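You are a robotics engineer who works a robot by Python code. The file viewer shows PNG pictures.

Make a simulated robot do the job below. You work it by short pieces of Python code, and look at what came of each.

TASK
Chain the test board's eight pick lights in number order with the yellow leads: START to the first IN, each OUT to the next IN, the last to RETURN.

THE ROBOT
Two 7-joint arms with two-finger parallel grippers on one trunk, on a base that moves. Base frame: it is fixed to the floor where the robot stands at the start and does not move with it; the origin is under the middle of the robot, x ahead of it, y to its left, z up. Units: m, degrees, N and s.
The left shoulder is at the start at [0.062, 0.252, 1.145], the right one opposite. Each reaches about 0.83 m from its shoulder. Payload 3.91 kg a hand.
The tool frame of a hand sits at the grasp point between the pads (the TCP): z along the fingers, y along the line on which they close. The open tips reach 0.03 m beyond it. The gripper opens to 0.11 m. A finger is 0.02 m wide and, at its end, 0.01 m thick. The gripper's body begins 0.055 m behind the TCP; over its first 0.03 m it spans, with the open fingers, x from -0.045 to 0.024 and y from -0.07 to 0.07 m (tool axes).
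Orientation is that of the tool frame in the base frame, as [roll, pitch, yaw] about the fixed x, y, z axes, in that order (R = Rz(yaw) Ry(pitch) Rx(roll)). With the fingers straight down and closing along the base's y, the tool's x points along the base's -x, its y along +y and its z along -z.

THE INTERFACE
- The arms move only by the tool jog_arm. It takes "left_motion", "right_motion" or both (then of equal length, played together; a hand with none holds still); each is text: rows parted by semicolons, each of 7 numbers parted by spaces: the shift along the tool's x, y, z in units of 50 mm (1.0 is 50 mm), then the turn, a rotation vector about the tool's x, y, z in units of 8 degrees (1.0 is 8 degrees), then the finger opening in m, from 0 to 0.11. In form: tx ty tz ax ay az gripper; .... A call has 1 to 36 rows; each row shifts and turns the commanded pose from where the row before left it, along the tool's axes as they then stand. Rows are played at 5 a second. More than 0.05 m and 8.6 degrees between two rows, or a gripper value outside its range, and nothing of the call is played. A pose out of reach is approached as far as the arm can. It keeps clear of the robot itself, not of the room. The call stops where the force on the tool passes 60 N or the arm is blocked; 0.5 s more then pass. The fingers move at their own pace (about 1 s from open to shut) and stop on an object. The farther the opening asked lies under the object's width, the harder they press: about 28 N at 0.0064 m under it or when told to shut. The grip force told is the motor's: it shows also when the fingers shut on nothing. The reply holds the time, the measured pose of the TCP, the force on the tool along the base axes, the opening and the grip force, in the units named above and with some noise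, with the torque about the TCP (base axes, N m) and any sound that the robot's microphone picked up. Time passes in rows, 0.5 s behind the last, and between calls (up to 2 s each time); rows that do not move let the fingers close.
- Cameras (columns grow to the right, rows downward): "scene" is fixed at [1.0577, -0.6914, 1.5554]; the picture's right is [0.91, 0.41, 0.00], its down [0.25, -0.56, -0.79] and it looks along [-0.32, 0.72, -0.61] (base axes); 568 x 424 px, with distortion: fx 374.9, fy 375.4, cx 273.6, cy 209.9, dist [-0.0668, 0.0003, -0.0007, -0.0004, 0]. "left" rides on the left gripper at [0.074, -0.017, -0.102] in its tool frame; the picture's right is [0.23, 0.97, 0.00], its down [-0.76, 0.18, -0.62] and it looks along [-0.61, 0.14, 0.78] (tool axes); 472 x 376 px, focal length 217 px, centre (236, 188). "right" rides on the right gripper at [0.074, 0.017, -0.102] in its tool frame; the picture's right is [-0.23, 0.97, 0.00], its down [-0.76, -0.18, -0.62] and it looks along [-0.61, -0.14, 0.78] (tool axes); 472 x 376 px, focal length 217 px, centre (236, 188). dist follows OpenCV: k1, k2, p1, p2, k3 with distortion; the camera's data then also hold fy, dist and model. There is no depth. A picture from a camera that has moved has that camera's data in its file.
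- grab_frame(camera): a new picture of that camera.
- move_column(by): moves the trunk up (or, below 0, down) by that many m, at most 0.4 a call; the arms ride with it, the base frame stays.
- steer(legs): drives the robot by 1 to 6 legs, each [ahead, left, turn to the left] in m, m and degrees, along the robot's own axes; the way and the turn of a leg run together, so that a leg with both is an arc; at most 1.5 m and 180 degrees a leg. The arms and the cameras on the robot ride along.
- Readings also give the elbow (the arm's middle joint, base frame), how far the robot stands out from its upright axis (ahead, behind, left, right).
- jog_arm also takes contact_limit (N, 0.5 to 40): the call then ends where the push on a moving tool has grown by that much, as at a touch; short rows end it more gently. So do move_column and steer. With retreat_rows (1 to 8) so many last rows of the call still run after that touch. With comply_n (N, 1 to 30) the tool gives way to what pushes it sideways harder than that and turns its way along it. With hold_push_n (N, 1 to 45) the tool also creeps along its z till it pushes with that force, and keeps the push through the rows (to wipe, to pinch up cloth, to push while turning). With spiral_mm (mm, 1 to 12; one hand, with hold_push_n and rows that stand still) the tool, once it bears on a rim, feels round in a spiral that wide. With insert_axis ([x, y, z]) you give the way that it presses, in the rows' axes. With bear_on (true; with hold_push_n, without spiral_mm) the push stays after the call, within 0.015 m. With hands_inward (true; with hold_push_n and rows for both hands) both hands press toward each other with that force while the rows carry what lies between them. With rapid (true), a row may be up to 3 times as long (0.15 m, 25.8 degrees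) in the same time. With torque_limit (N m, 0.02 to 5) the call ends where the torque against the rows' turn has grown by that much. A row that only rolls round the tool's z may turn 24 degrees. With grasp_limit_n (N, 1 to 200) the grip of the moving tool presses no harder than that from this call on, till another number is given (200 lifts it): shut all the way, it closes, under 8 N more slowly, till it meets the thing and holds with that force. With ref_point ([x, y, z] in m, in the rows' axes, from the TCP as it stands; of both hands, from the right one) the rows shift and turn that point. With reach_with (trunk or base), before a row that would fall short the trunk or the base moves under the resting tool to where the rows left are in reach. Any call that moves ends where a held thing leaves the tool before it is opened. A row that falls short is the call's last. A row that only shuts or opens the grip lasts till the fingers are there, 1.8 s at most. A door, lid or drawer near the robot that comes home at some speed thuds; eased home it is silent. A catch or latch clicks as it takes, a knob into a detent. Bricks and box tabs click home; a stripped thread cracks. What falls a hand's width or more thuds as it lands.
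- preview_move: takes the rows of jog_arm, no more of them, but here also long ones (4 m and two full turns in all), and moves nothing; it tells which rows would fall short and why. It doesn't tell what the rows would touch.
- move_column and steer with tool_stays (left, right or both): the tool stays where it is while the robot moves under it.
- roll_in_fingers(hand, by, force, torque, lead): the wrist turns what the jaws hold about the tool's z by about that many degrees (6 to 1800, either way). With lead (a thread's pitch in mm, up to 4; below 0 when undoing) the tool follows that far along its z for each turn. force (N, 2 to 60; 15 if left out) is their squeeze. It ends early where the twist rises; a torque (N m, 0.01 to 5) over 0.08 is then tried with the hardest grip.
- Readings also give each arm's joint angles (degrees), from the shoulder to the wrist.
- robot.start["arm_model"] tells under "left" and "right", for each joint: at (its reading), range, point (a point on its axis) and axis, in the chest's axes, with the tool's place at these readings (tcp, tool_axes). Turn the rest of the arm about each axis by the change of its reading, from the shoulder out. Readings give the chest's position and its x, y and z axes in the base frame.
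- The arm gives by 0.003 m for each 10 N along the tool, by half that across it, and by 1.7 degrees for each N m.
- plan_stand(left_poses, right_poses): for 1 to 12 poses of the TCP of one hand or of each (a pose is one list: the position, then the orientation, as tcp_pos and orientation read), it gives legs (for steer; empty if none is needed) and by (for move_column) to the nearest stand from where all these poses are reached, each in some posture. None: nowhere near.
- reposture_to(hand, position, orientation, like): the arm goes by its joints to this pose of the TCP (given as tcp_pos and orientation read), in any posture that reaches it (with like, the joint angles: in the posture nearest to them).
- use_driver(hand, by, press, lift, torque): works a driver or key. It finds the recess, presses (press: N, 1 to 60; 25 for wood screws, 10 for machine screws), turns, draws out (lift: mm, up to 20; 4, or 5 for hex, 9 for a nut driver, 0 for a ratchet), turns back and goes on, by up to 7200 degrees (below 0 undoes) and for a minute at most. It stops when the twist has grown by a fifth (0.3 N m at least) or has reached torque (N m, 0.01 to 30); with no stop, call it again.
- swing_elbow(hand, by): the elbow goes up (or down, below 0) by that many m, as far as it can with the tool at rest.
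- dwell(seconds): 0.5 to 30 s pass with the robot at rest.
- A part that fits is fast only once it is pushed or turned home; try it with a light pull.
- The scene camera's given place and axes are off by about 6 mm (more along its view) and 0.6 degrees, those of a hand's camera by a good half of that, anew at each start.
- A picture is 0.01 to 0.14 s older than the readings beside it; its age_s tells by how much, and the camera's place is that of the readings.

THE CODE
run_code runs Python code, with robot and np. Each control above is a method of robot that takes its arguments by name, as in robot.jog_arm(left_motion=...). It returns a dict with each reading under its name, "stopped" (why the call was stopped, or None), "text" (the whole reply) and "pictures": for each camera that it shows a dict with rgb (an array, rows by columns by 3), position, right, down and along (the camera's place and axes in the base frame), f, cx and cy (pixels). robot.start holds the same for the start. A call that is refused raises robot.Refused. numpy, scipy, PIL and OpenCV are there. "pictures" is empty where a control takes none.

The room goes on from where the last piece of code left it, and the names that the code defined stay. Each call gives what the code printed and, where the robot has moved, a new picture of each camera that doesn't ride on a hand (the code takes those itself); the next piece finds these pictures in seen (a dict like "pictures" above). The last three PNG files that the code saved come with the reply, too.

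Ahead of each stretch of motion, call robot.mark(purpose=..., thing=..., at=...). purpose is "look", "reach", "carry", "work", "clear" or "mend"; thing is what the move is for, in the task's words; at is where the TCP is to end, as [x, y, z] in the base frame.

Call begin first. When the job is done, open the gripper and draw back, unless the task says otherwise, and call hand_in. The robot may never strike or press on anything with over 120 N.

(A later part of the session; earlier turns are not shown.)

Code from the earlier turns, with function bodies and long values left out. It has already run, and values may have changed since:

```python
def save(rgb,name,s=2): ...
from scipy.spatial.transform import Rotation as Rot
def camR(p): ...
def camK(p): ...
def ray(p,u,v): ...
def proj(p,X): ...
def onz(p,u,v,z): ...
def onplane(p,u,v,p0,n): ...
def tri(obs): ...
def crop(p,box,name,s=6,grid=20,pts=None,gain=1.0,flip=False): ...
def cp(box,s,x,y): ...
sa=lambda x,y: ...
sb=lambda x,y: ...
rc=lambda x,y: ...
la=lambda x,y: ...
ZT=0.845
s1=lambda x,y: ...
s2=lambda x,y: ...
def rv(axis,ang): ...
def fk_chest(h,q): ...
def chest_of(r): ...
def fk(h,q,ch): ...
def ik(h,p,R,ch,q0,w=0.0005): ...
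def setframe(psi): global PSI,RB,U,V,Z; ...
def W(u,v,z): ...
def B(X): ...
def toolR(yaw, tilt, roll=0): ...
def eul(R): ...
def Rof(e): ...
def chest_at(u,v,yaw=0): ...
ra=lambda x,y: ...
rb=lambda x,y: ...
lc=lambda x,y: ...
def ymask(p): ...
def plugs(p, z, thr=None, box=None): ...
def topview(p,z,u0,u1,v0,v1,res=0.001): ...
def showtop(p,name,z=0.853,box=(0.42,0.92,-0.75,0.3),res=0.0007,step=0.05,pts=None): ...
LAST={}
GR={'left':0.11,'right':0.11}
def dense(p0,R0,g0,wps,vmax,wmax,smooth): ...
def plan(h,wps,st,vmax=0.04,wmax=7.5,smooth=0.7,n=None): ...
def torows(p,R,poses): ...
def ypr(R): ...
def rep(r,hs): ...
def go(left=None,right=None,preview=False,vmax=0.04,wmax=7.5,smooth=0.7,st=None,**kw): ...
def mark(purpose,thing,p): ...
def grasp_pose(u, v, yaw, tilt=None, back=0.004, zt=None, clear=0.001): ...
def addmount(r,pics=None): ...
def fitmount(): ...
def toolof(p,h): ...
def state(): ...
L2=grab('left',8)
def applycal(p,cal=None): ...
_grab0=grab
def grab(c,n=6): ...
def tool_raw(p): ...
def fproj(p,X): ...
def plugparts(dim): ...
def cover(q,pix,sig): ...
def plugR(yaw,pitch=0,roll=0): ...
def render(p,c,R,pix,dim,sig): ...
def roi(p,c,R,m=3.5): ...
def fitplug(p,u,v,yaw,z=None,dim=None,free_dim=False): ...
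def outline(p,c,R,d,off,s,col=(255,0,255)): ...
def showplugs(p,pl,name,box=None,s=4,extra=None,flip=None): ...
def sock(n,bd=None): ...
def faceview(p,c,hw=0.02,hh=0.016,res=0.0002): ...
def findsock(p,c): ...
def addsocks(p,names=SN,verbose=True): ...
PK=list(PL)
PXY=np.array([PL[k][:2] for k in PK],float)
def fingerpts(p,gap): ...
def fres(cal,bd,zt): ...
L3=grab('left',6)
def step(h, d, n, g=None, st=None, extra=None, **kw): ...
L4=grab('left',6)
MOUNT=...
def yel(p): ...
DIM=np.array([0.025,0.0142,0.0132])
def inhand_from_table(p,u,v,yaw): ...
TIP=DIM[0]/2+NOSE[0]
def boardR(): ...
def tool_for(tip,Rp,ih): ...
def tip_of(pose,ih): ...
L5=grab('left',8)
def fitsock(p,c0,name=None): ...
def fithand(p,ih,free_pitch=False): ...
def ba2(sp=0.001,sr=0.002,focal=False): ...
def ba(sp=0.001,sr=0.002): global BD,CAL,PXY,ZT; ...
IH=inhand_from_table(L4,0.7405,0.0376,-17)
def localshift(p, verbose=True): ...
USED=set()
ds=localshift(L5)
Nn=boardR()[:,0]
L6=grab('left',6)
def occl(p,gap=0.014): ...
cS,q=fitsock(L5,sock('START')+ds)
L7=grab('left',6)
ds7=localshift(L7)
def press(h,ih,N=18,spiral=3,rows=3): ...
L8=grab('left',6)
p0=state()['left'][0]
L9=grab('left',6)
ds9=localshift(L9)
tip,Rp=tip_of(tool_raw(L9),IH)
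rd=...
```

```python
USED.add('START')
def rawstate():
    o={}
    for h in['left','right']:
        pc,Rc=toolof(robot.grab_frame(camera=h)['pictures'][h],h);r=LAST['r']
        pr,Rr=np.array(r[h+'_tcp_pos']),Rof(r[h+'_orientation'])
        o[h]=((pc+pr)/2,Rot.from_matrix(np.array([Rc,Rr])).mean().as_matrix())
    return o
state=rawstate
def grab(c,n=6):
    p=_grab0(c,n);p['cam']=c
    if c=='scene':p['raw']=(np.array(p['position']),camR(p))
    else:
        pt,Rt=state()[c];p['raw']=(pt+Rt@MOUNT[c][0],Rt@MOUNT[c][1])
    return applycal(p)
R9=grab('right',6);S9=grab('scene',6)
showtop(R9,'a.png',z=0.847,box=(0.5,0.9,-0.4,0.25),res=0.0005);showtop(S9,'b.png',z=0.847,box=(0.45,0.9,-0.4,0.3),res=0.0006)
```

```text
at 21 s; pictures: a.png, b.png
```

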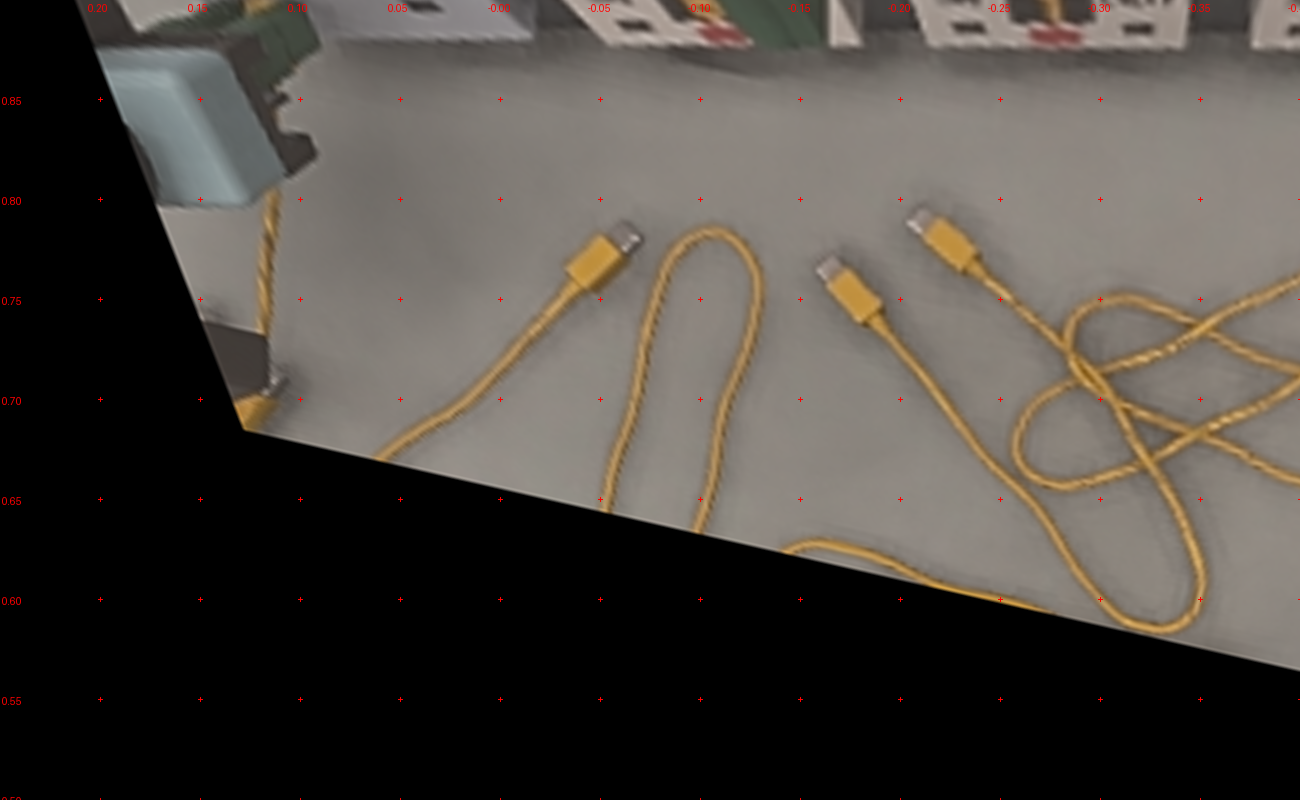

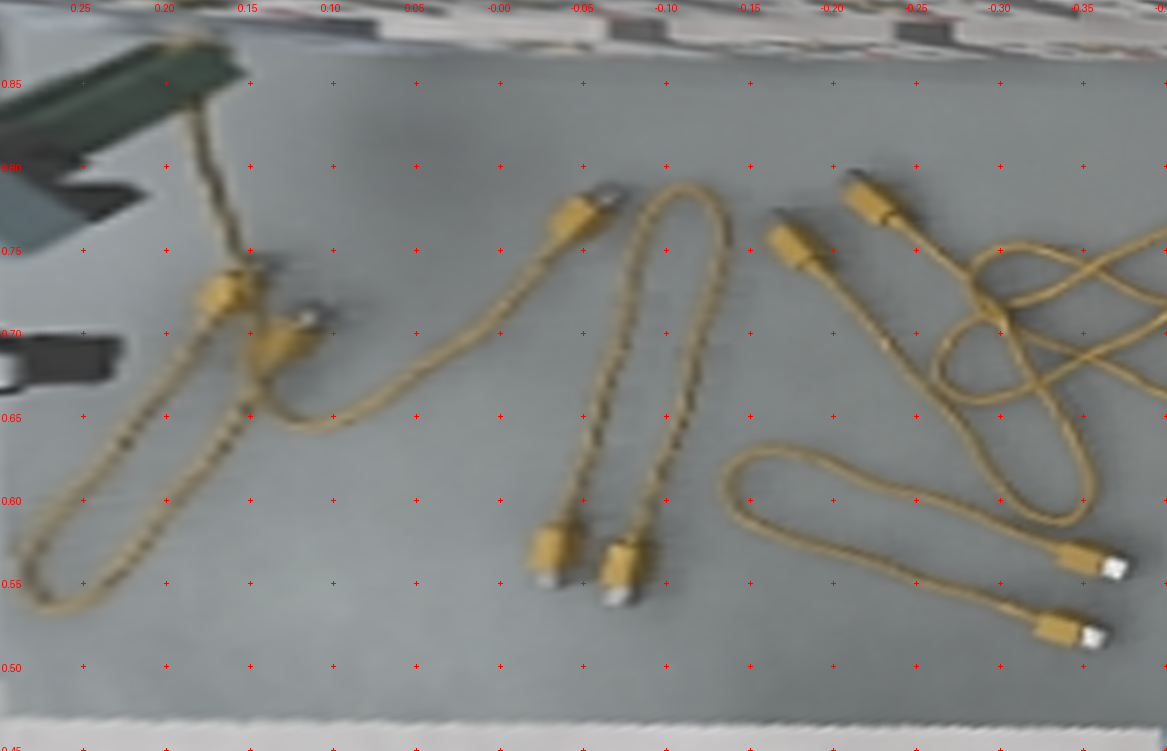

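```python
OPEN=0.032
def release(h,thing,back=0.045,up=0.0,g=OPEN,extra=None,**kw):
    st=state();p,R=st[h];e=p-R[:,2]*back+Z*up
    wps=[(e,R,g,0.02)]+(extra or [])
    mark('clear',thing,wps[-1][0]);GR[h]=g
    poses=[(p,R,g)]+plan(h,wps,st,smooth=0.5)
    r=robot.jog_arm(**{h+'_motion':'; '.join(torows(p,R,poses))},**kw);GR[h]=wps[-1][2];LAST['r']=r;rep(r,[h]);return r
def pregrasp(u,v,yaw,tilt=None,back=0.045,up=0.02):
    pg,Rg=grasp_pose(u,v,yaw,tilt,back=0.006);return pg-Rg[:,2]*back+Z*up,Rg,pg
def lookplug(h,u,v,yaw,name='a.png'):
    p=grab(h,6);x,e=fitplug(p,u,v,yaw);print('plug',x,'rms',e,'shift mm',((x[:2]-[u,v])*1000).round(1))
    showplugs(p,[(W(x[0],x[1],ZT+DIM[2]/2),plugR(x[2]))],name,s=7)
    return p,x,e
x,e=fitplug(R9,0.767,-0.048,-47);print(x,e)
release('left','yellow lead, plug in START')
pre,Rg,pg=pregrasp(*x)
mark('reach','yellow lead, plug for IN of light 1',pg)
r=go(left=[(pre+Z*0.03,Rg,OPEN),(pre,Rg,OPEN,0.02)])
L10,x,e=lookplug('left',*x)
crop(L10,(0,0,472,260),'b.png',3,flip=True,grid=0)
```

```text
[  0.7689  -0.0484 -43.3772] 0.102
t 22.2 stopped None
  left [0.7975 0.0555 0.9765] [-0.5 43.1 -0.1] F [-0.9  0.1  0.1] T [-0.04 -0.04  0.02] gap 0.032 0.0 q [113, 60, -91, 116, 48, -65, 65] elb [0.47 0.3  1.13]
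  >> ["left joints allow a turn about the tool's z of: [260.0, -190.0]"]
t 24.9 stopped None
  left [ 0.7292 -0.0134  0.9196] [-43.4  44.8   0.1] F [-0.4 -0.7 -0.4] T [ 0.01 -0.01  0.01] gap 0.032 0.0 q [110, 66, -99, 121, 64, -36, 22] elb [0.44 0.31 1.12]
  >> ["left joints allow a turn about the tool's z of: [230.0, -160.0]"]
plug [  0.7669  -0.0483 -45.1467] rms 0.067 shift mm [-2.   0.1]
at 25 s; pictures: scene, a.png, b.png
```

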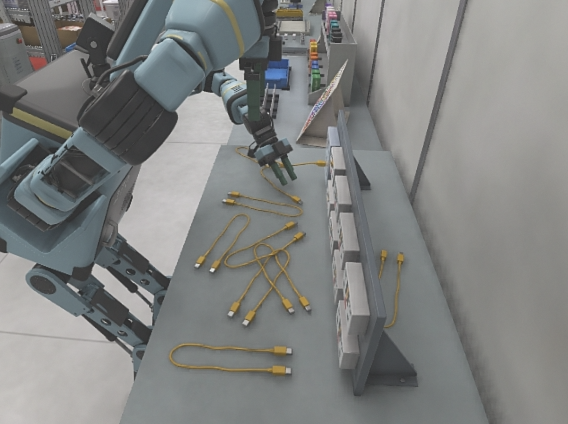

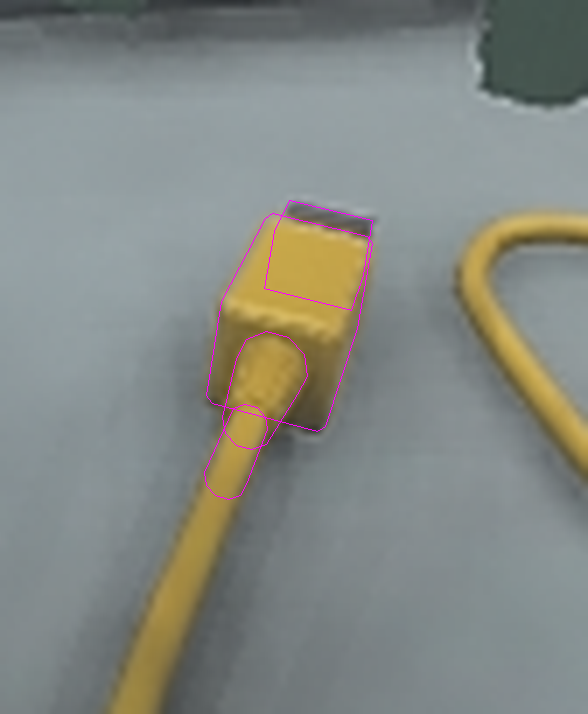

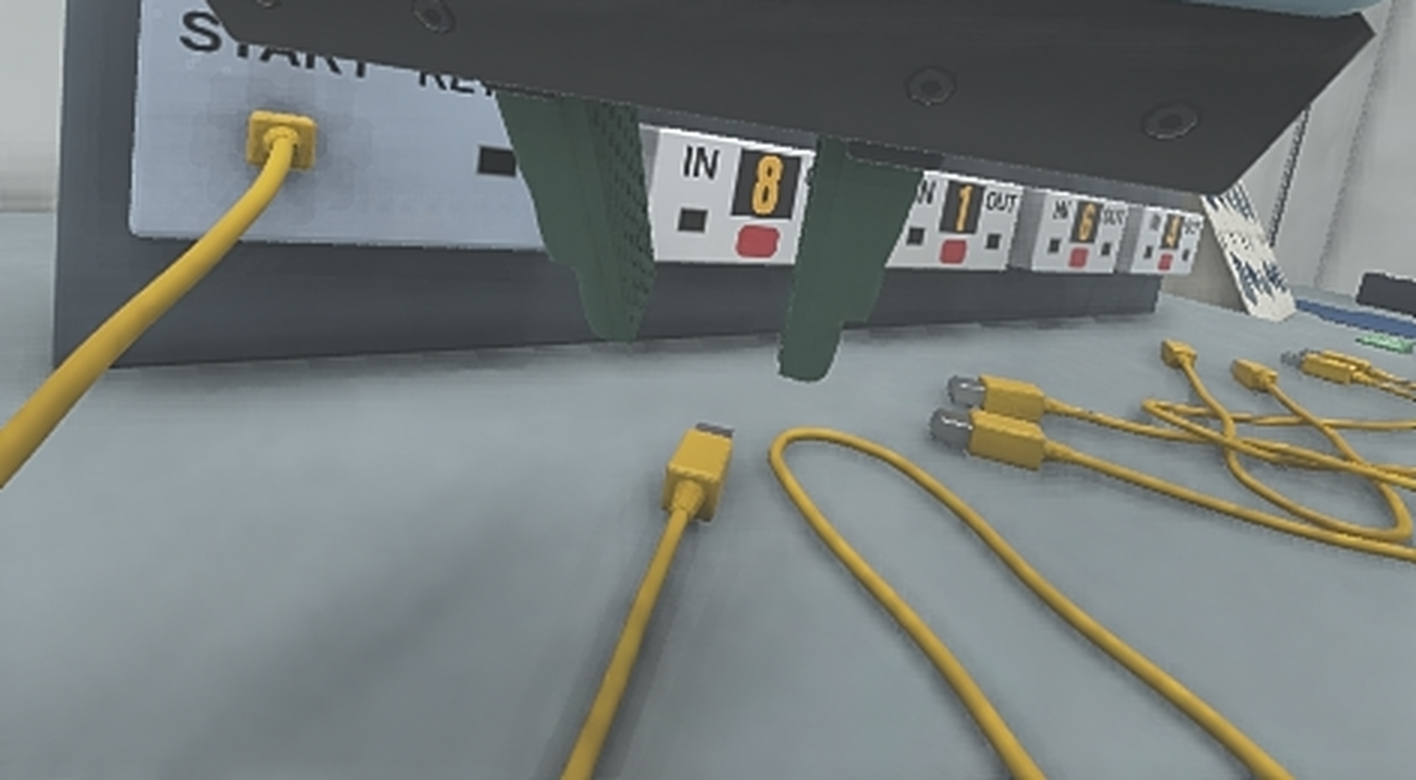

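```python
HOLD={}
def take(h,x,thing,tilt=None,name='a.png',back=0.006,clear=0.0008):
    pg,Rg=grasp_pose(*x[:3],tilt,back=back,clear=clear);st=state();p,R=st[h]
    mark('reach',thing,pg)
    poses=plan(h,[(pg+Z*0.018-Rg[:,2]*0.004,Rg,GR[h],0.025),(pg,Rg,GR[h],0.012)],st,smooth=0.5)
    poses+=[(pg,Rg,GR[h]),(pg,Rg,0.0)]
    r=robot.jog_arm(**{h+'_motion':'; '.join(torows(p,R,poses))});GR[h]=0.0;LAST['r']=r;rep(r,[h])
    pic=grab(h,6);ih=inhand_from_table(pic,*x[:3])
    pt,Rt=tool_raw(pic);dd=(Rt@ih[1])[:,0]
    print('ahead of tip corner mm',round(1000*(Rt@(ih[0]-[0.01,0,0.03]))@dd,1),'corner z',B(pt+Rt@[0.01,0,0.03])[2].round(4))
    showplugs(pic,[(pt+Rt@ih[0],Rt@ih[1])],name,s=6)
    HOLD[h]=ih;HOLD[h+'pic']=pic;return ih
ih=take('left',x,'yellow lead, plug for IN of light 1')
```

```text
t 26.9 stopped None
  left [ 0.7534 -0.034   0.8702] [-45.   45.1   0. ] F [-0.5 -0.   0.1] T [ 0.   -0.02 -0.02] gap 0.0139 27.8 q [104, 58, -99, 113, 59, -31, 23] elb [0.47 0.29 1.09]
  >> ["left joints allow a turn about the tool's z of: [260.0, -220.0]"]
plug in tool [0.0016 0.0006 0.0321] yaw -43.55984928085022 -45.0 0.103
ahead of tip corner mm 7.5 corner z 0.842
at 27 s; pictures: scene, a.png
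```

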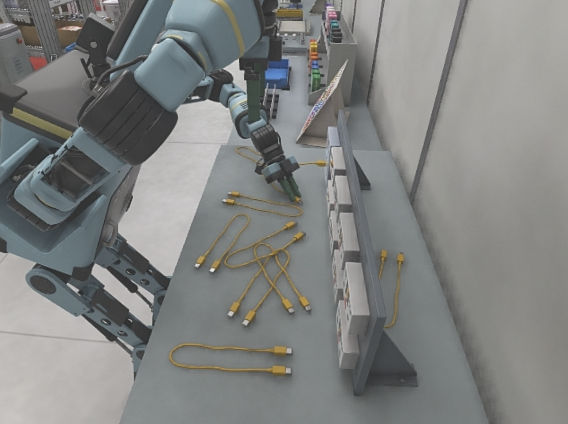

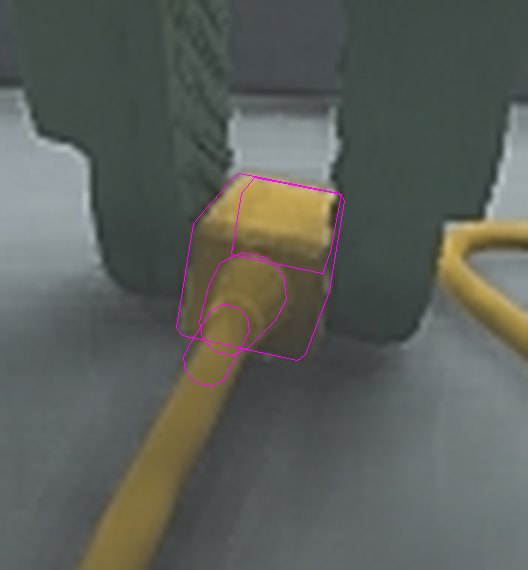

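```python
def prepose(h,n,gap=0.02):
    return tool_for(sock(n)-boardR()[:,0]*gap+V*(0.0015 if h=='left' else -0.0015)-Z*0.002,boardR(),HOLD[h])
def seatpos(h,n): return tool_for(sock(n)+boardR()[:,0]*0.012,boardR(),HOLD[h])[0]
AIM={}
def aim(h,n,name='a.png'):
    p=grab(h,8);ih=HOLD[h]
    a,b=fithand(HOLD[h+'pic'],ih),fithand(p,ih)
    ds=localshift(p);c,q=fitsock(p,sock(n)+ds)
    tip,Rp=tip_of(tool_raw(p),ih);print('tip - socket',B(tip-c),'socket - model',(B(c-sock(n))*1000).round(1))
    showplugs(p,[(tip-Rp[:,0]*TIP,Rp)],name,box=(170,95,300,200),s=7,extra=q)
    AIM[h]=(n,c,p,ds);return p
st=state();p0,Ra=st['left'];pi_,Ri=prepose('left','L2in')
mark('carry','yellow lead, plug to IN of light 1',seatpos('left','L2in'))
r=go(left=[(p0+Z*0.05,Ra,0.0,0.025),(pi_-Nn*0.025+Z*0.005,Ri,0.0,0.035),(pi_,Ri,0.0,0.015)],st=st)
L11=aim('left','L2in');crop(L11,(0,0,472,260),'b.png',3,flip=True,grid=0)
```

```text
t 29.7 stopped None
  left [ 0.7916 -0.241   0.9256] [-0.2 44.9 -0. ] F [ 0.3 -0.6 -0.4] T [ 0.    0.01 -0.02] gap 0.0139 28.1 q [103, 12, -89, 98, 32, -87, 86] elb [0.61 0.06 1.07]
  >> ["left joints allow a turn about the tool's z of: [240.0, -140.0]"]
in hand shift [ 2.3   0.08 -0.79 -1.23] rms 0.129
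in hand shift [ 0.16 -0.02 -0.47 -0.96] rms 0.134
board shift mm [ 0.35  0.33 -1.02] ['RETURN', 'L1in', 'L1out', 'L2out', 'L3in'] res [ 0.  -0.3  0.1 -0.1 -0.  -0.  -0.1  0.1  0.   0.3]
socket shift v,z mm [-0.01 -0.08] sd [0.08 0.08] rms 0.045 hi/lo 148 54
tip - socket [-0.0205  0.0013 -0.0024] socket - model [ 0.4  0.3 -1.1]
at 30 s; pictures: scene, a.png, b.png
```

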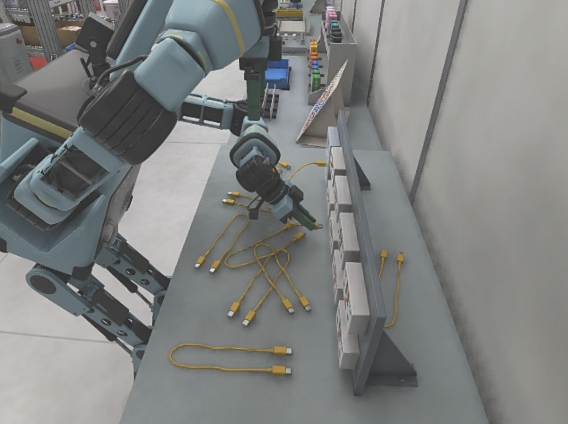

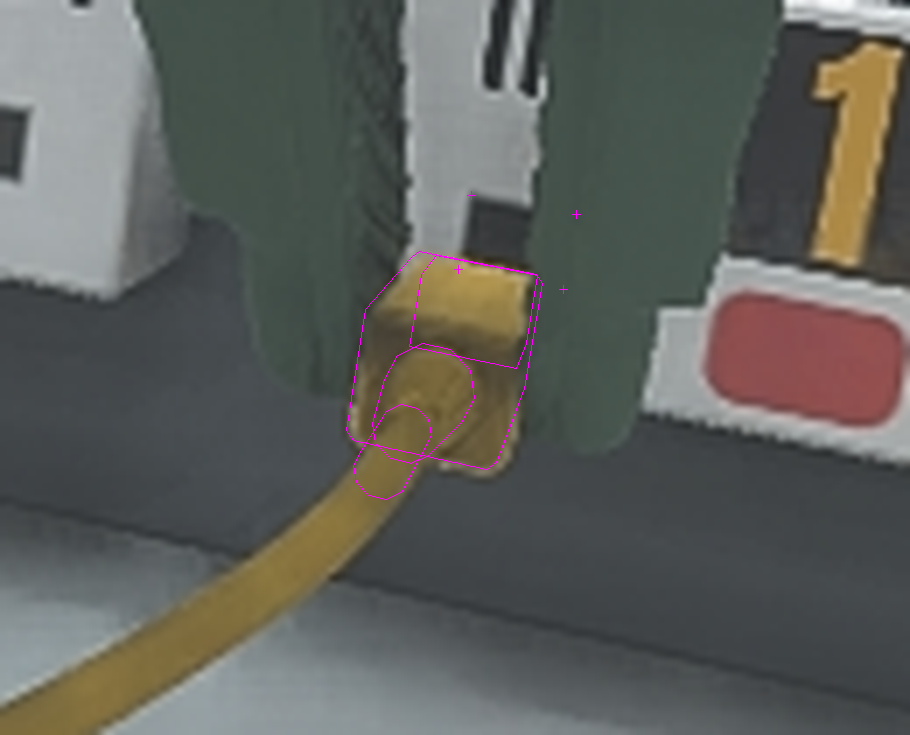

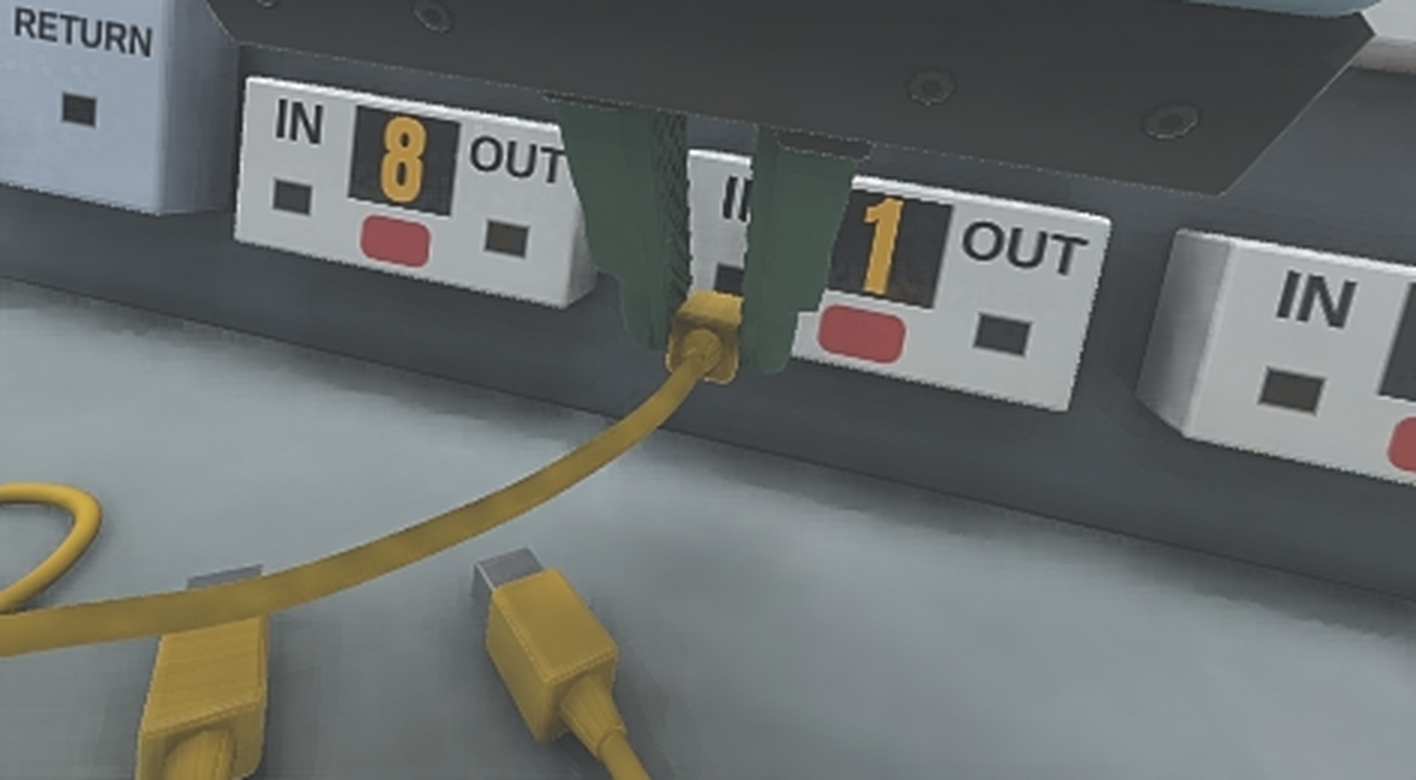

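```python
def approach(h,thing,gap=0.003,dz=0.0):
    n,c,p,ds=AIM[h];ih=HOLD[h];Nn=boardR()[:,0]
    pi_,Ri=tool_for(c-Nn*gap+Z*dz,boardR(),ih)
    mark('carry',thing,seatpos(h,n))
    r=go(**{h:[(pi_-Nn*0.004,Ri,0.0,0.009),(pi_,Ri,0.0,0.005)]},smooth=0.3)
    p2=grab(h,4);ds2=localshift(p2,False);tip,Rp=tip_of(tool_raw(p2),ih);e=B(tip-(c+ds2-ds));print('tip - socket',e);return e
def seat(h,thing,N=18):
    n,c,p,ds=AIM[h];ih=HOLD[h];Nn=boardR()[:,0]
    mark('work',thing,seatpos(h,n))
    r=press(h,ih,N);p2=grab(h,4);ds2=localshift(p2,False);tip,Rp=tip_of(tool_raw(p2),ih);e=B(tip-(c+ds2-ds));print('seated tip - socket',e)
    ok='snap' in r['text'] or 'click' in r['text']
    if ok:
        r=step(h,-Nn*0.0028,2,extra=[(np.zeros(3),0.0)]*2,contact_limit=9)
        p3=grab(h,4);ds3=localshift(p3,False);tip,Rp=tip_of(tool_raw(p3),ih);print('after pull',B(tip-(c+ds3-ds)))
        USED.add(n)
    return ok
e=approach('left','yellow lead, plug to IN of light 1')
if np.hypot(e[1],e[2])<0.0012: print(seat('left','yellow lead, plug into IN of light 1'))
R11=grab('right',6);S11=grab('scene',6)
crop(R11,(100,0,472,200),'a.png',4,flip=True,grid=0);crop(S11,(170,120,400,390),'b.png',5,gain=1.2)
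```

```text
t 30.9 stopped None
  left [ 0.8098 -0.2421  0.9289] [-0.2 44.9 -0. ] F [ 0.6  0.5 -0.3] T [ 0.03 -0.01 -0.03] gap 0.0139 28.0 q [103, 11, -88, 94, 32, -84, 84] elb [0.6  0.06 1.07]
  >> ["left joints allow a turn about the tool's z of: [250.0, -140.0]"]
tip - socket [-0.0028  0.0002  0.0004]
t 34.8 stopped stopped in row 3 (left hand): it sank and bears again, or is held from two sides; the commanded pose is now the measured one
  left [ 0.8245 -0.2439  0.9314] [ 0.4 42.2  0.6] F [-2.9  0.6 -0.5] T [-0.03 -0.03  0.  ] gap 0.0139 27.4 q [103, 9, -86, 88, 36, -84, 80] elb [0.61 0.05 1.07]
  >> ["left joints allow a turn about the tool's z of: [280.0, -140.0]", 'the left tool went since the first touch: [0.0094, 0.0026, 0.0017]', 'heard: snap', 'stopped in row 3 (left hand): it sank and bears again, or is held from two sides; the commanded pose is now the measured one']
seated tip - socket [0.0111 0.0005 0.0004]
t 35.7 stopped None
  left [ 0.8244 -0.2439  0.9312] [ 0.6 42.6  0.7] F [2.7 0.3 3.3] T [-0.05 -0.21 -0.01] gap 0.0139 28.1 q [103, 10, -86, 89, 35, -84, 80] elb [0.61 0.05 1.07]
  >> ["left joints allow a turn about the tool's z of: [280.0, -140.0]"]
after pull [0.0112 0.0005 0.0003]
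True
at 36 s; pictures: scene, a.png, b.png
```

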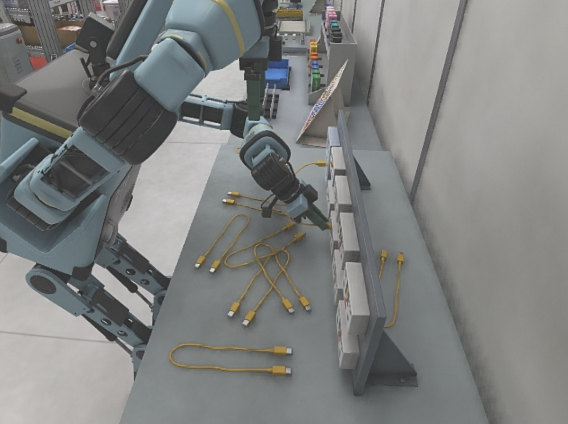

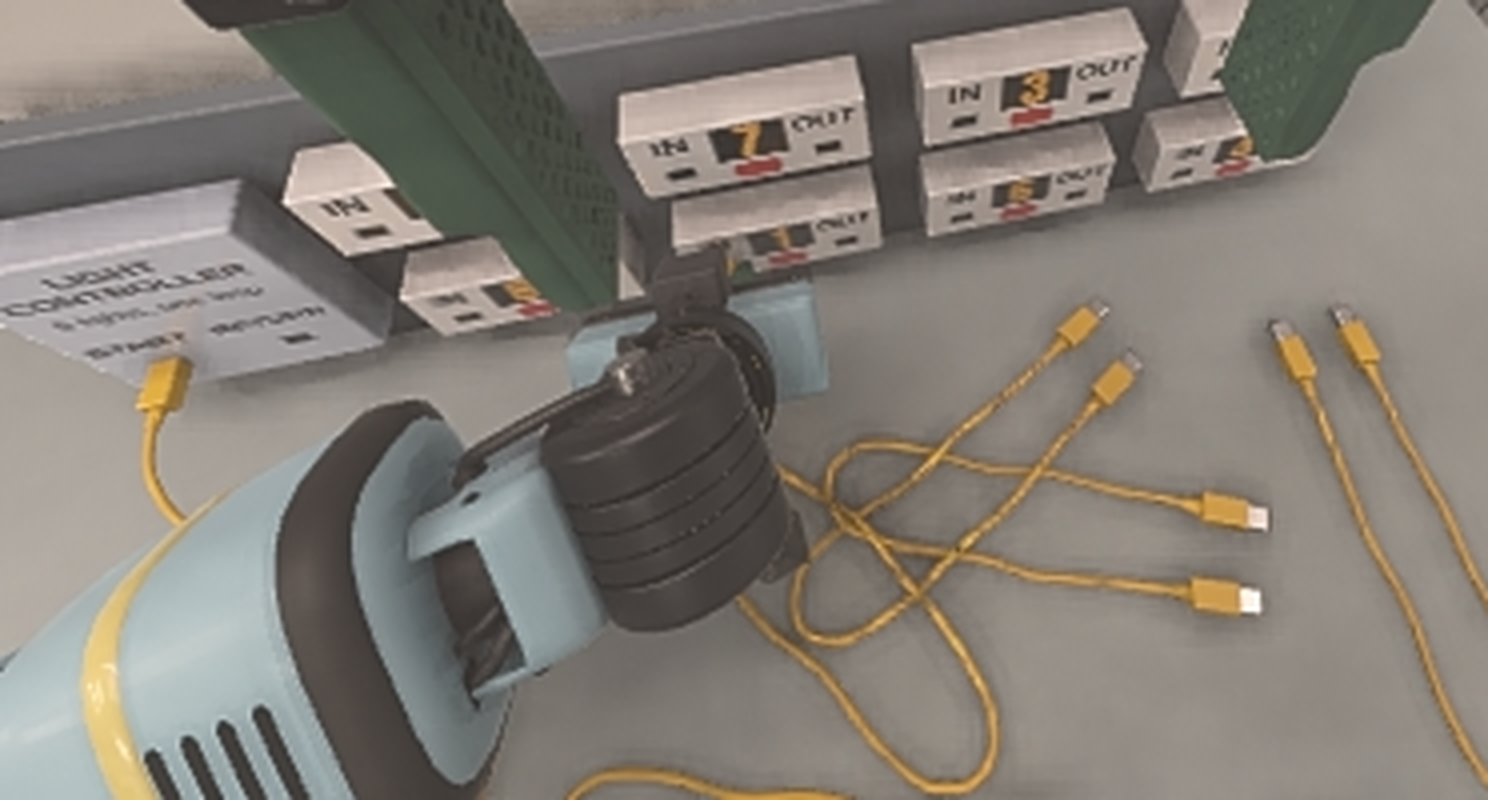

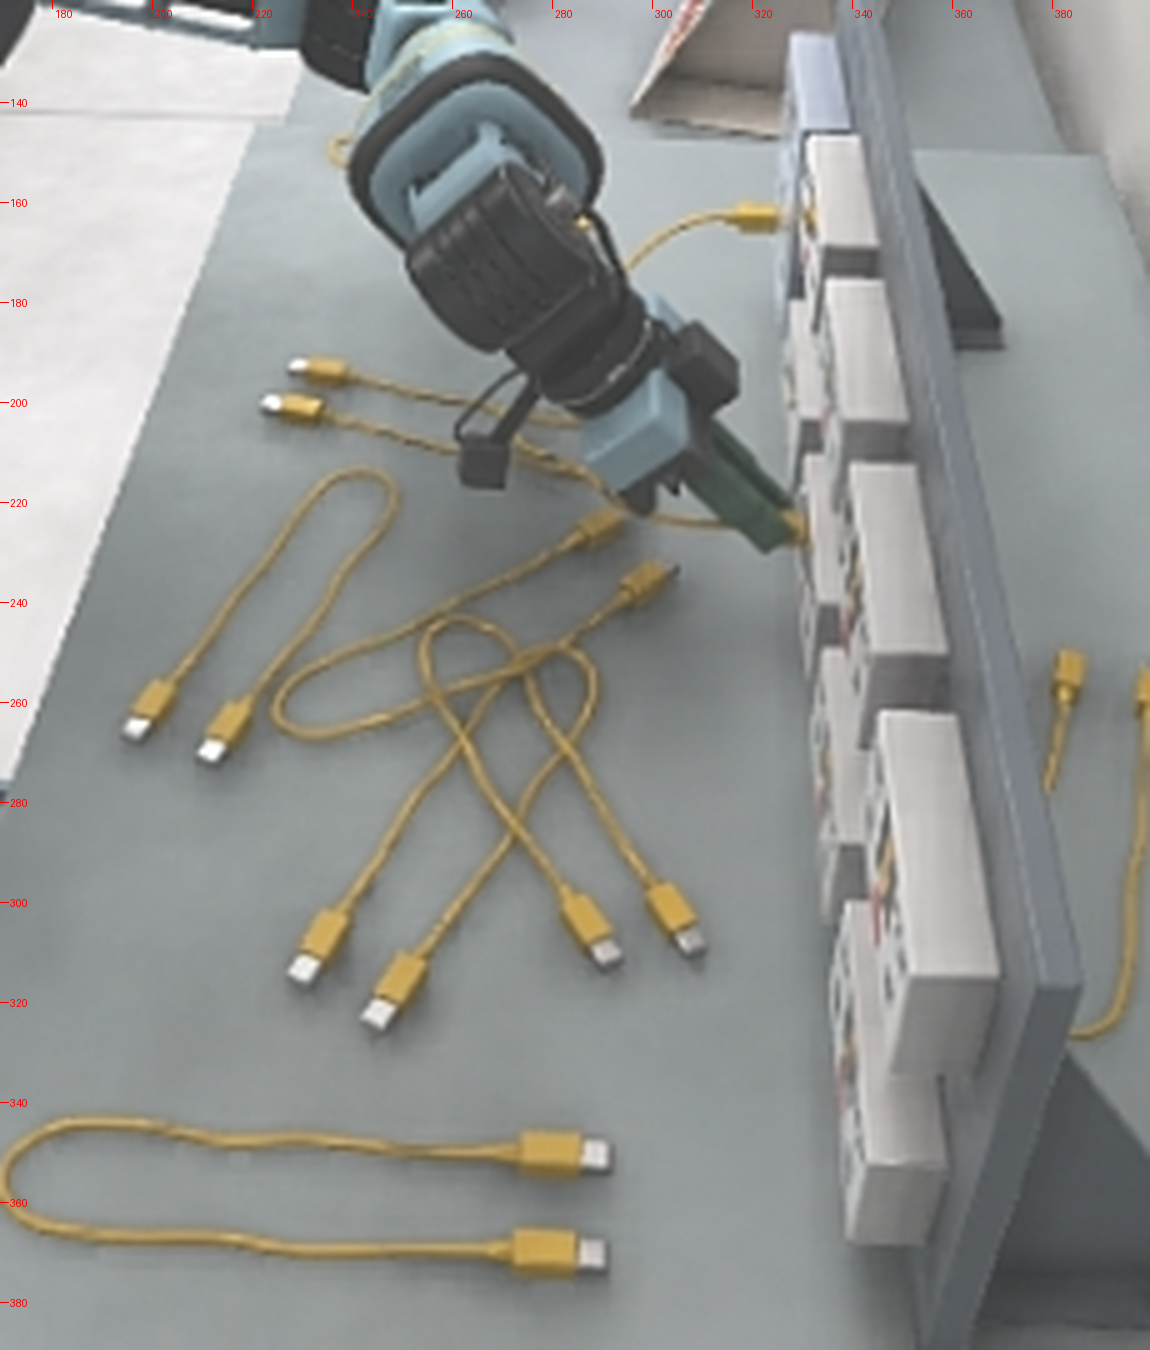

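```python
release('left','yellow lead, plug in IN of light 1',extra=[(W(0.69,0.03,1.10),toolR(-20,40),OPEN)])
L12=grab('left',6);R12=grab('right',6);S12=grab('scene',6)
crop(L12,(0,0,472,260),'a.png',3,flip=True,grid=0);crop(R12,(130,0,472,150),'b.png',4,grid=20);crop(S12,(200,140,350,290),'c.png',8,gain=1.2,grid=10)
```

```text
t 39.0 stopped None
  left [0.6918 0.0312 1.0994] [-19.8  39.6  -0.4] F [-1.6  0.7  0.5] T [-0.02  0.02  0.01] gap 0.032 0.1 q [111, 68, -63, 131, 77, -78, 43] elb [0.43 0.32 1.14]
  >> ["left joints allow a turn about the tool's z of: [210.0, -130.0]"]
at 39 s; pictures: scene, a.png, b.png, c.png
```

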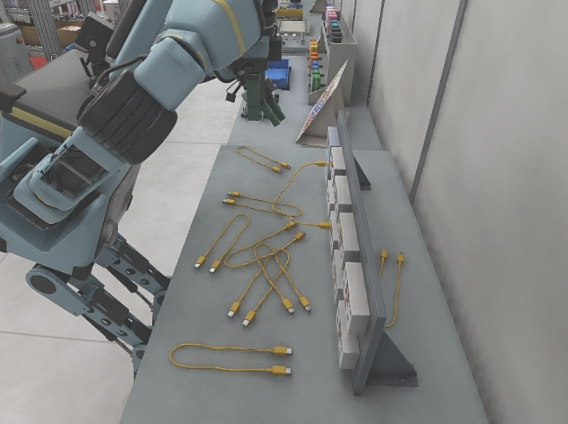

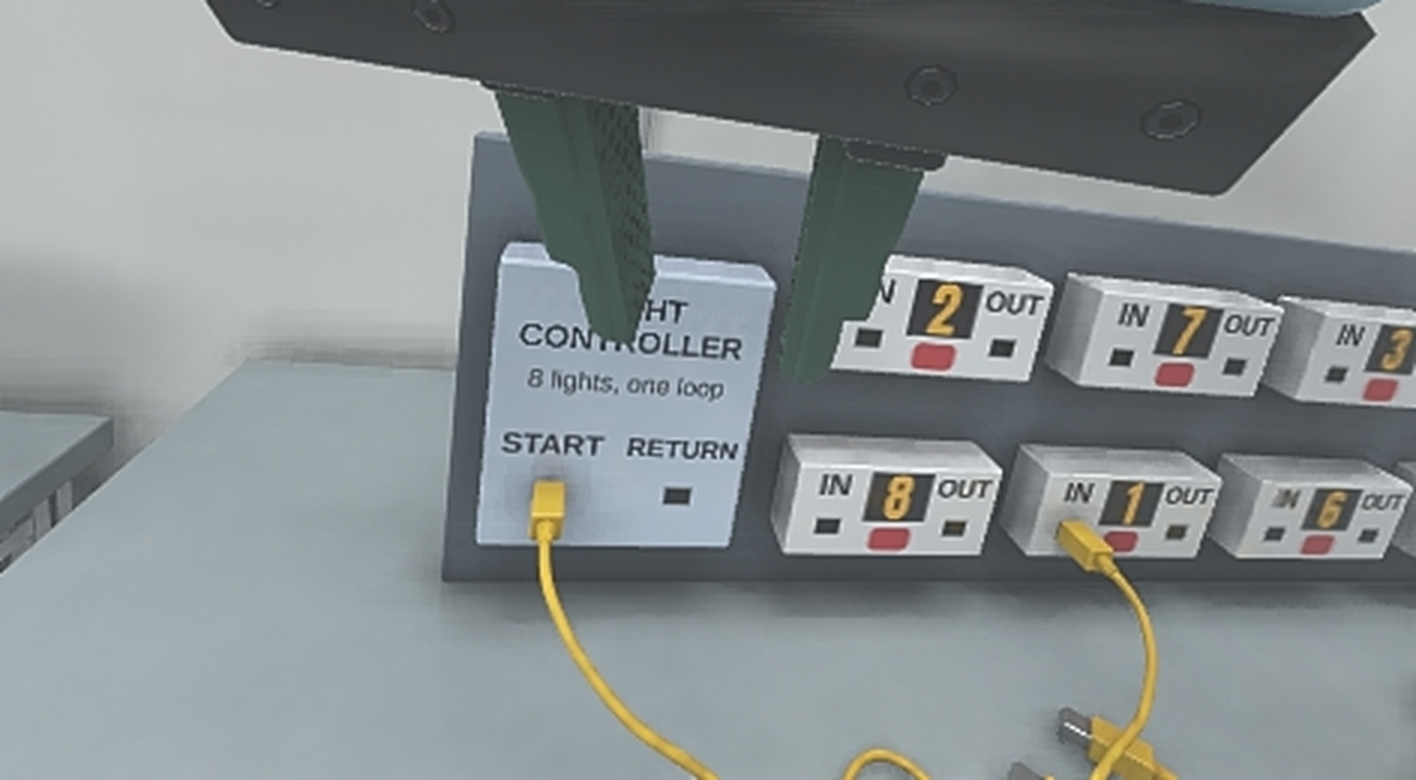

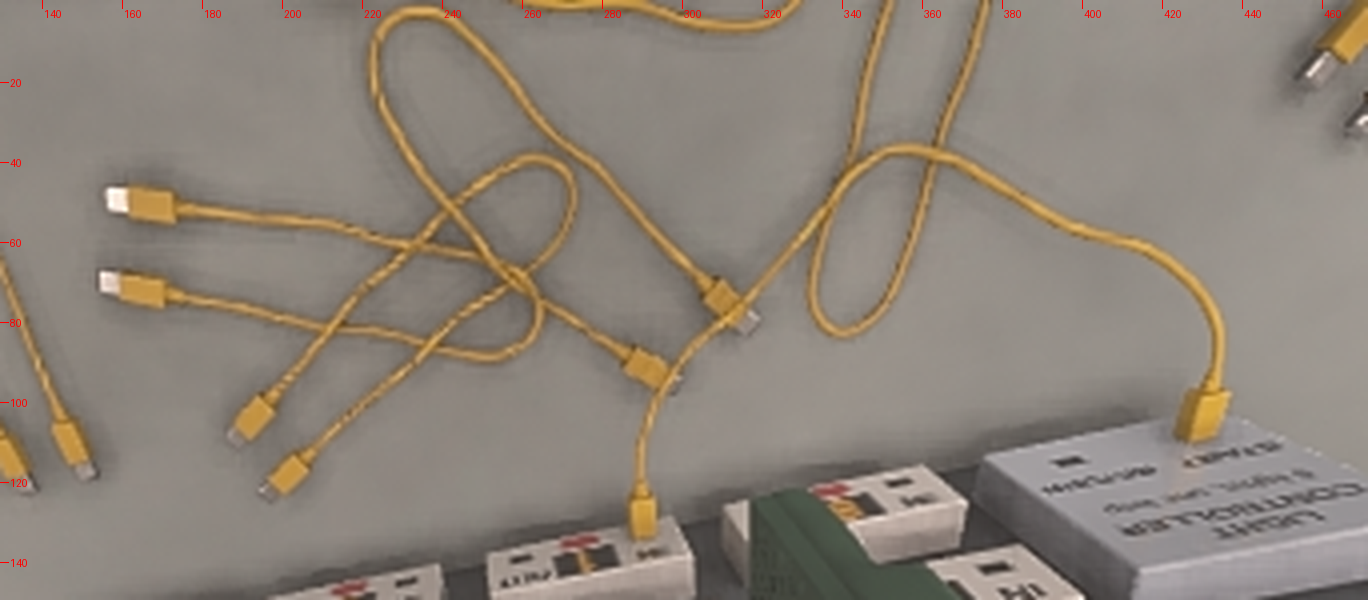

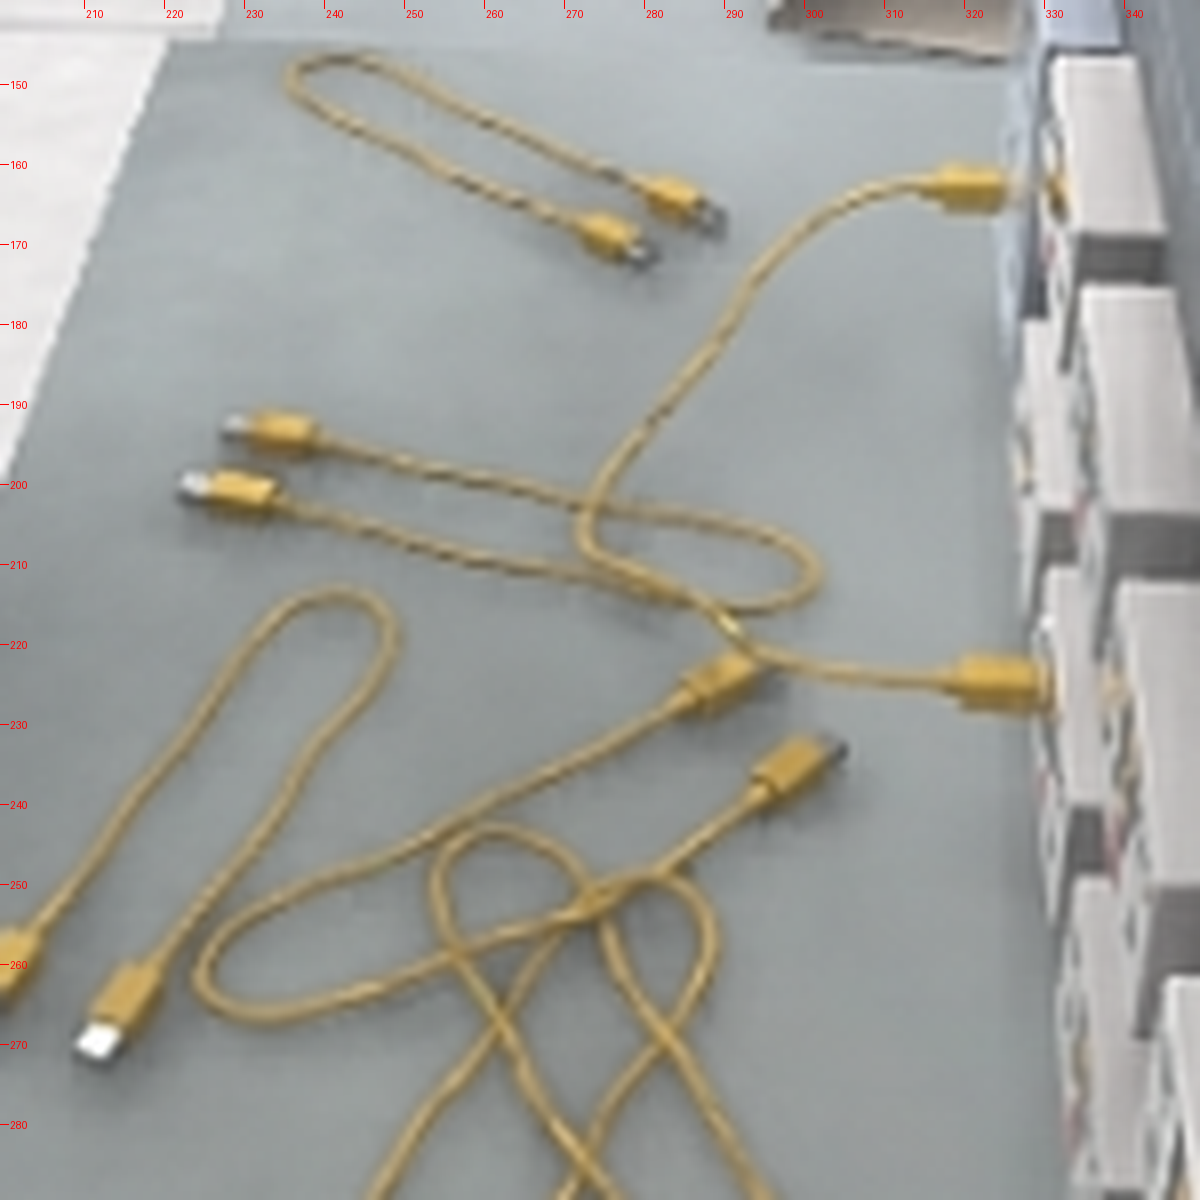

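```python
def curve3(pa,A,pb,Bq,n=200):
    Bq=np.array(Bq,float);s=np.r_[0,np.cumsum(np.linalg.norm(np.diff(Bq,axis=0),axis=1))];t=np.linspace(0,s[-1],n)
    Bd=np.c_[np.interp(t,s,Bq[:,0]),np.interp(t,s,Bq[:,1])];rb_=[ray(pb,*q) for q in Bd];out=[]
    for q in A:
        o,w=ray(pa,*q);e=np.array([np.dot(o2-o,np.cross(w,w2))/np.linalg.norm(np.cross(w,w2)) for o2,w2 in rb_])
        ii=list(np.nonzero(e[1:]*e[:-1]<0)[0]) or [np.abs(e).argmin()]
        Xs=[B(tri([(pa,*q),(pb,*Bd[i])])[0]) for i in ii];Xs=[X.round(3).tolist() for X in Xs if 0.83<X[2]<1.1]
        out.append(Xs)
    return out
A=[cp((130,0),4,*q) for q in[(641,470),(650,410),(680,360),(740,308),(800,240),(850,175),(910,150),(1000,182),(1090,232),(1170,258),(1215,320)]]
Bq=[cp((200,140),8,*q) for q in[(950,680),(830,674),(760,655),(720,615),(660,590),(595,555),(585,520),(620,445),(710,350),(760,265),(830,205),(920,185)]]
for x in curve3(R12,A,S12,Bq):print(x)
addsocks(L11,verbose=False);addsocks(L12,verbose=False)
```

```text
[[0.816, -0.242, 0.906], [0.749, -0.268, 1.062]]
[[0.784, -0.234, 0.901], [0.736, -0.258, 1.034]]
[[0.763, -0.215, 0.894], [0.727, -0.24, 1.008]]
[[0.748, -0.179, 0.88], [0.72, -0.206, 0.977]]
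[[0.725, -0.142, 0.862], [0.71, -0.165, 0.929]]
[[0.703, -0.114, 0.854]]
[[0.698, -0.082, 0.847]]
[[0.719, -0.044, 0.869]]
[[0.749, -0.004, 0.887]]
[[0.767, 0.03, 0.9]]
[[0.798, 0.051, 0.916]]
at 39 s; pictures: none, as the robot has not moved
```

```python
x,e=fitplug(R12,*PXY[PK.index('E2')],49);print(x,e,PXY[PK.index('E2')])
x=np.r_[PXY[PK.index('E2')],49]
pre,Rg,pg=pregrasp(*x,back=0.06,up=0.012)
wp=[(pre-Rg[:,2]*0.04+Z*0.03,Rg,OPEN),(pre,Rg,OPEN,0.02)]
go(right=wp,preview=True)
mark('reach','yellow lead, plug for OUT of light 1',pg)
r=go(right=wp)
R13,x,e=lookplug('right',*x)
crop(R13,(0,0,472,260),'b.png',3,flip=True,grid=0)
```

```text
[ 0.7804 -0.2218 48.2815] 0.219 [ 0.7774 -0.2261]
16 rows every row is in reach
t 42.5 stopped None
  right [ 0.7368 -0.2733  0.9224] [49.  44.9 -0.1] F [-0.1 -0.6  0.1] T [ 0.02 -0.02 -0.01] gap 0.032 0.0 q [109, 39, -97, 116, -129, 45, -137] elb [ 0.56 -0.66  1.11]
  >> ["right joints allow a turn about the tool's z of: [360.0, -100.0]"]
plug [ 0.7773 -0.2247 48.489 ] rms 0.074 shift mm [-0.   1.4]
at 43 s; pictures: scene, a.png, b.png
```

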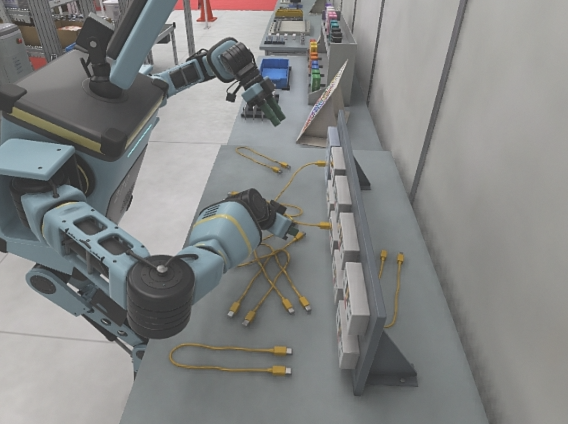

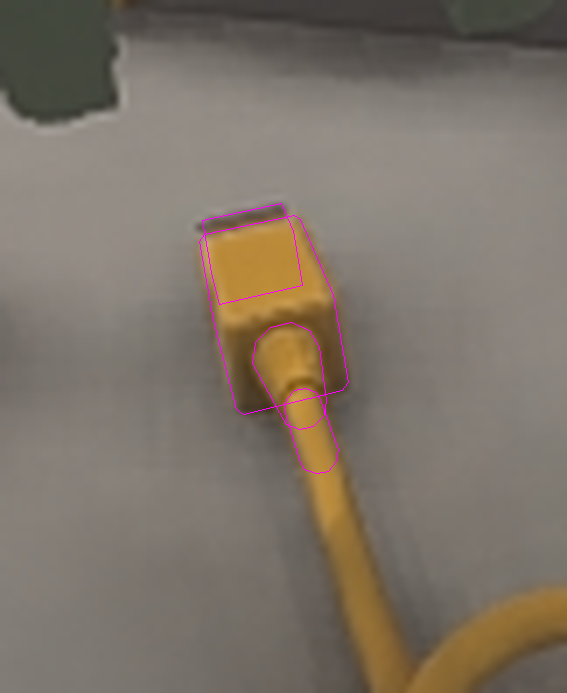

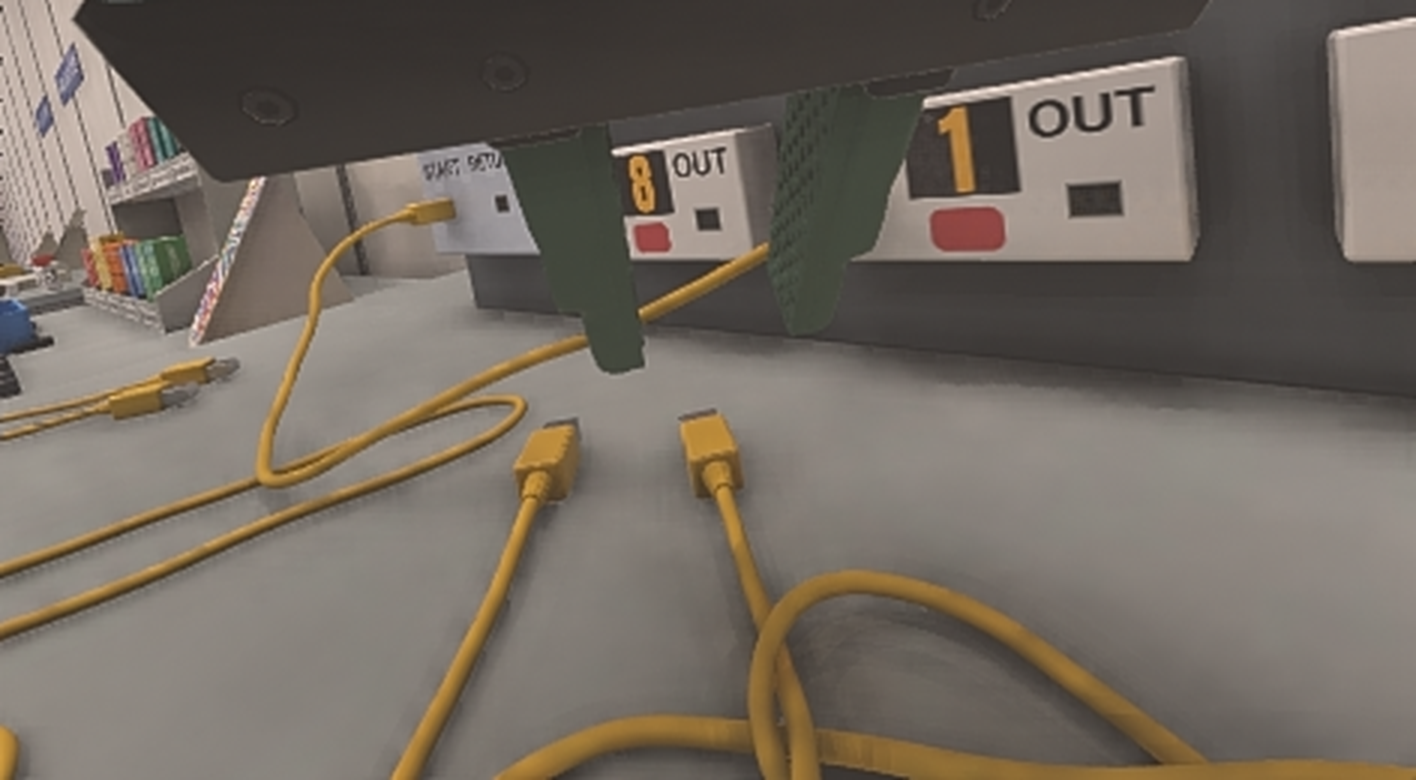

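```python
crop(R13,(40,0,340,110),'a.png',5,flip=True,grid=0,gain=1.4)
crop(R12,(205,0,300,100),'b.png',12,flip=True,grid=0,gain=1.3)
crop(L10,(0,55,110,150),'c.png',11,flip=True,grid=0,gain=1.2)
```

```text
at 43 s; pictures: a.png, b.png, c.png
```

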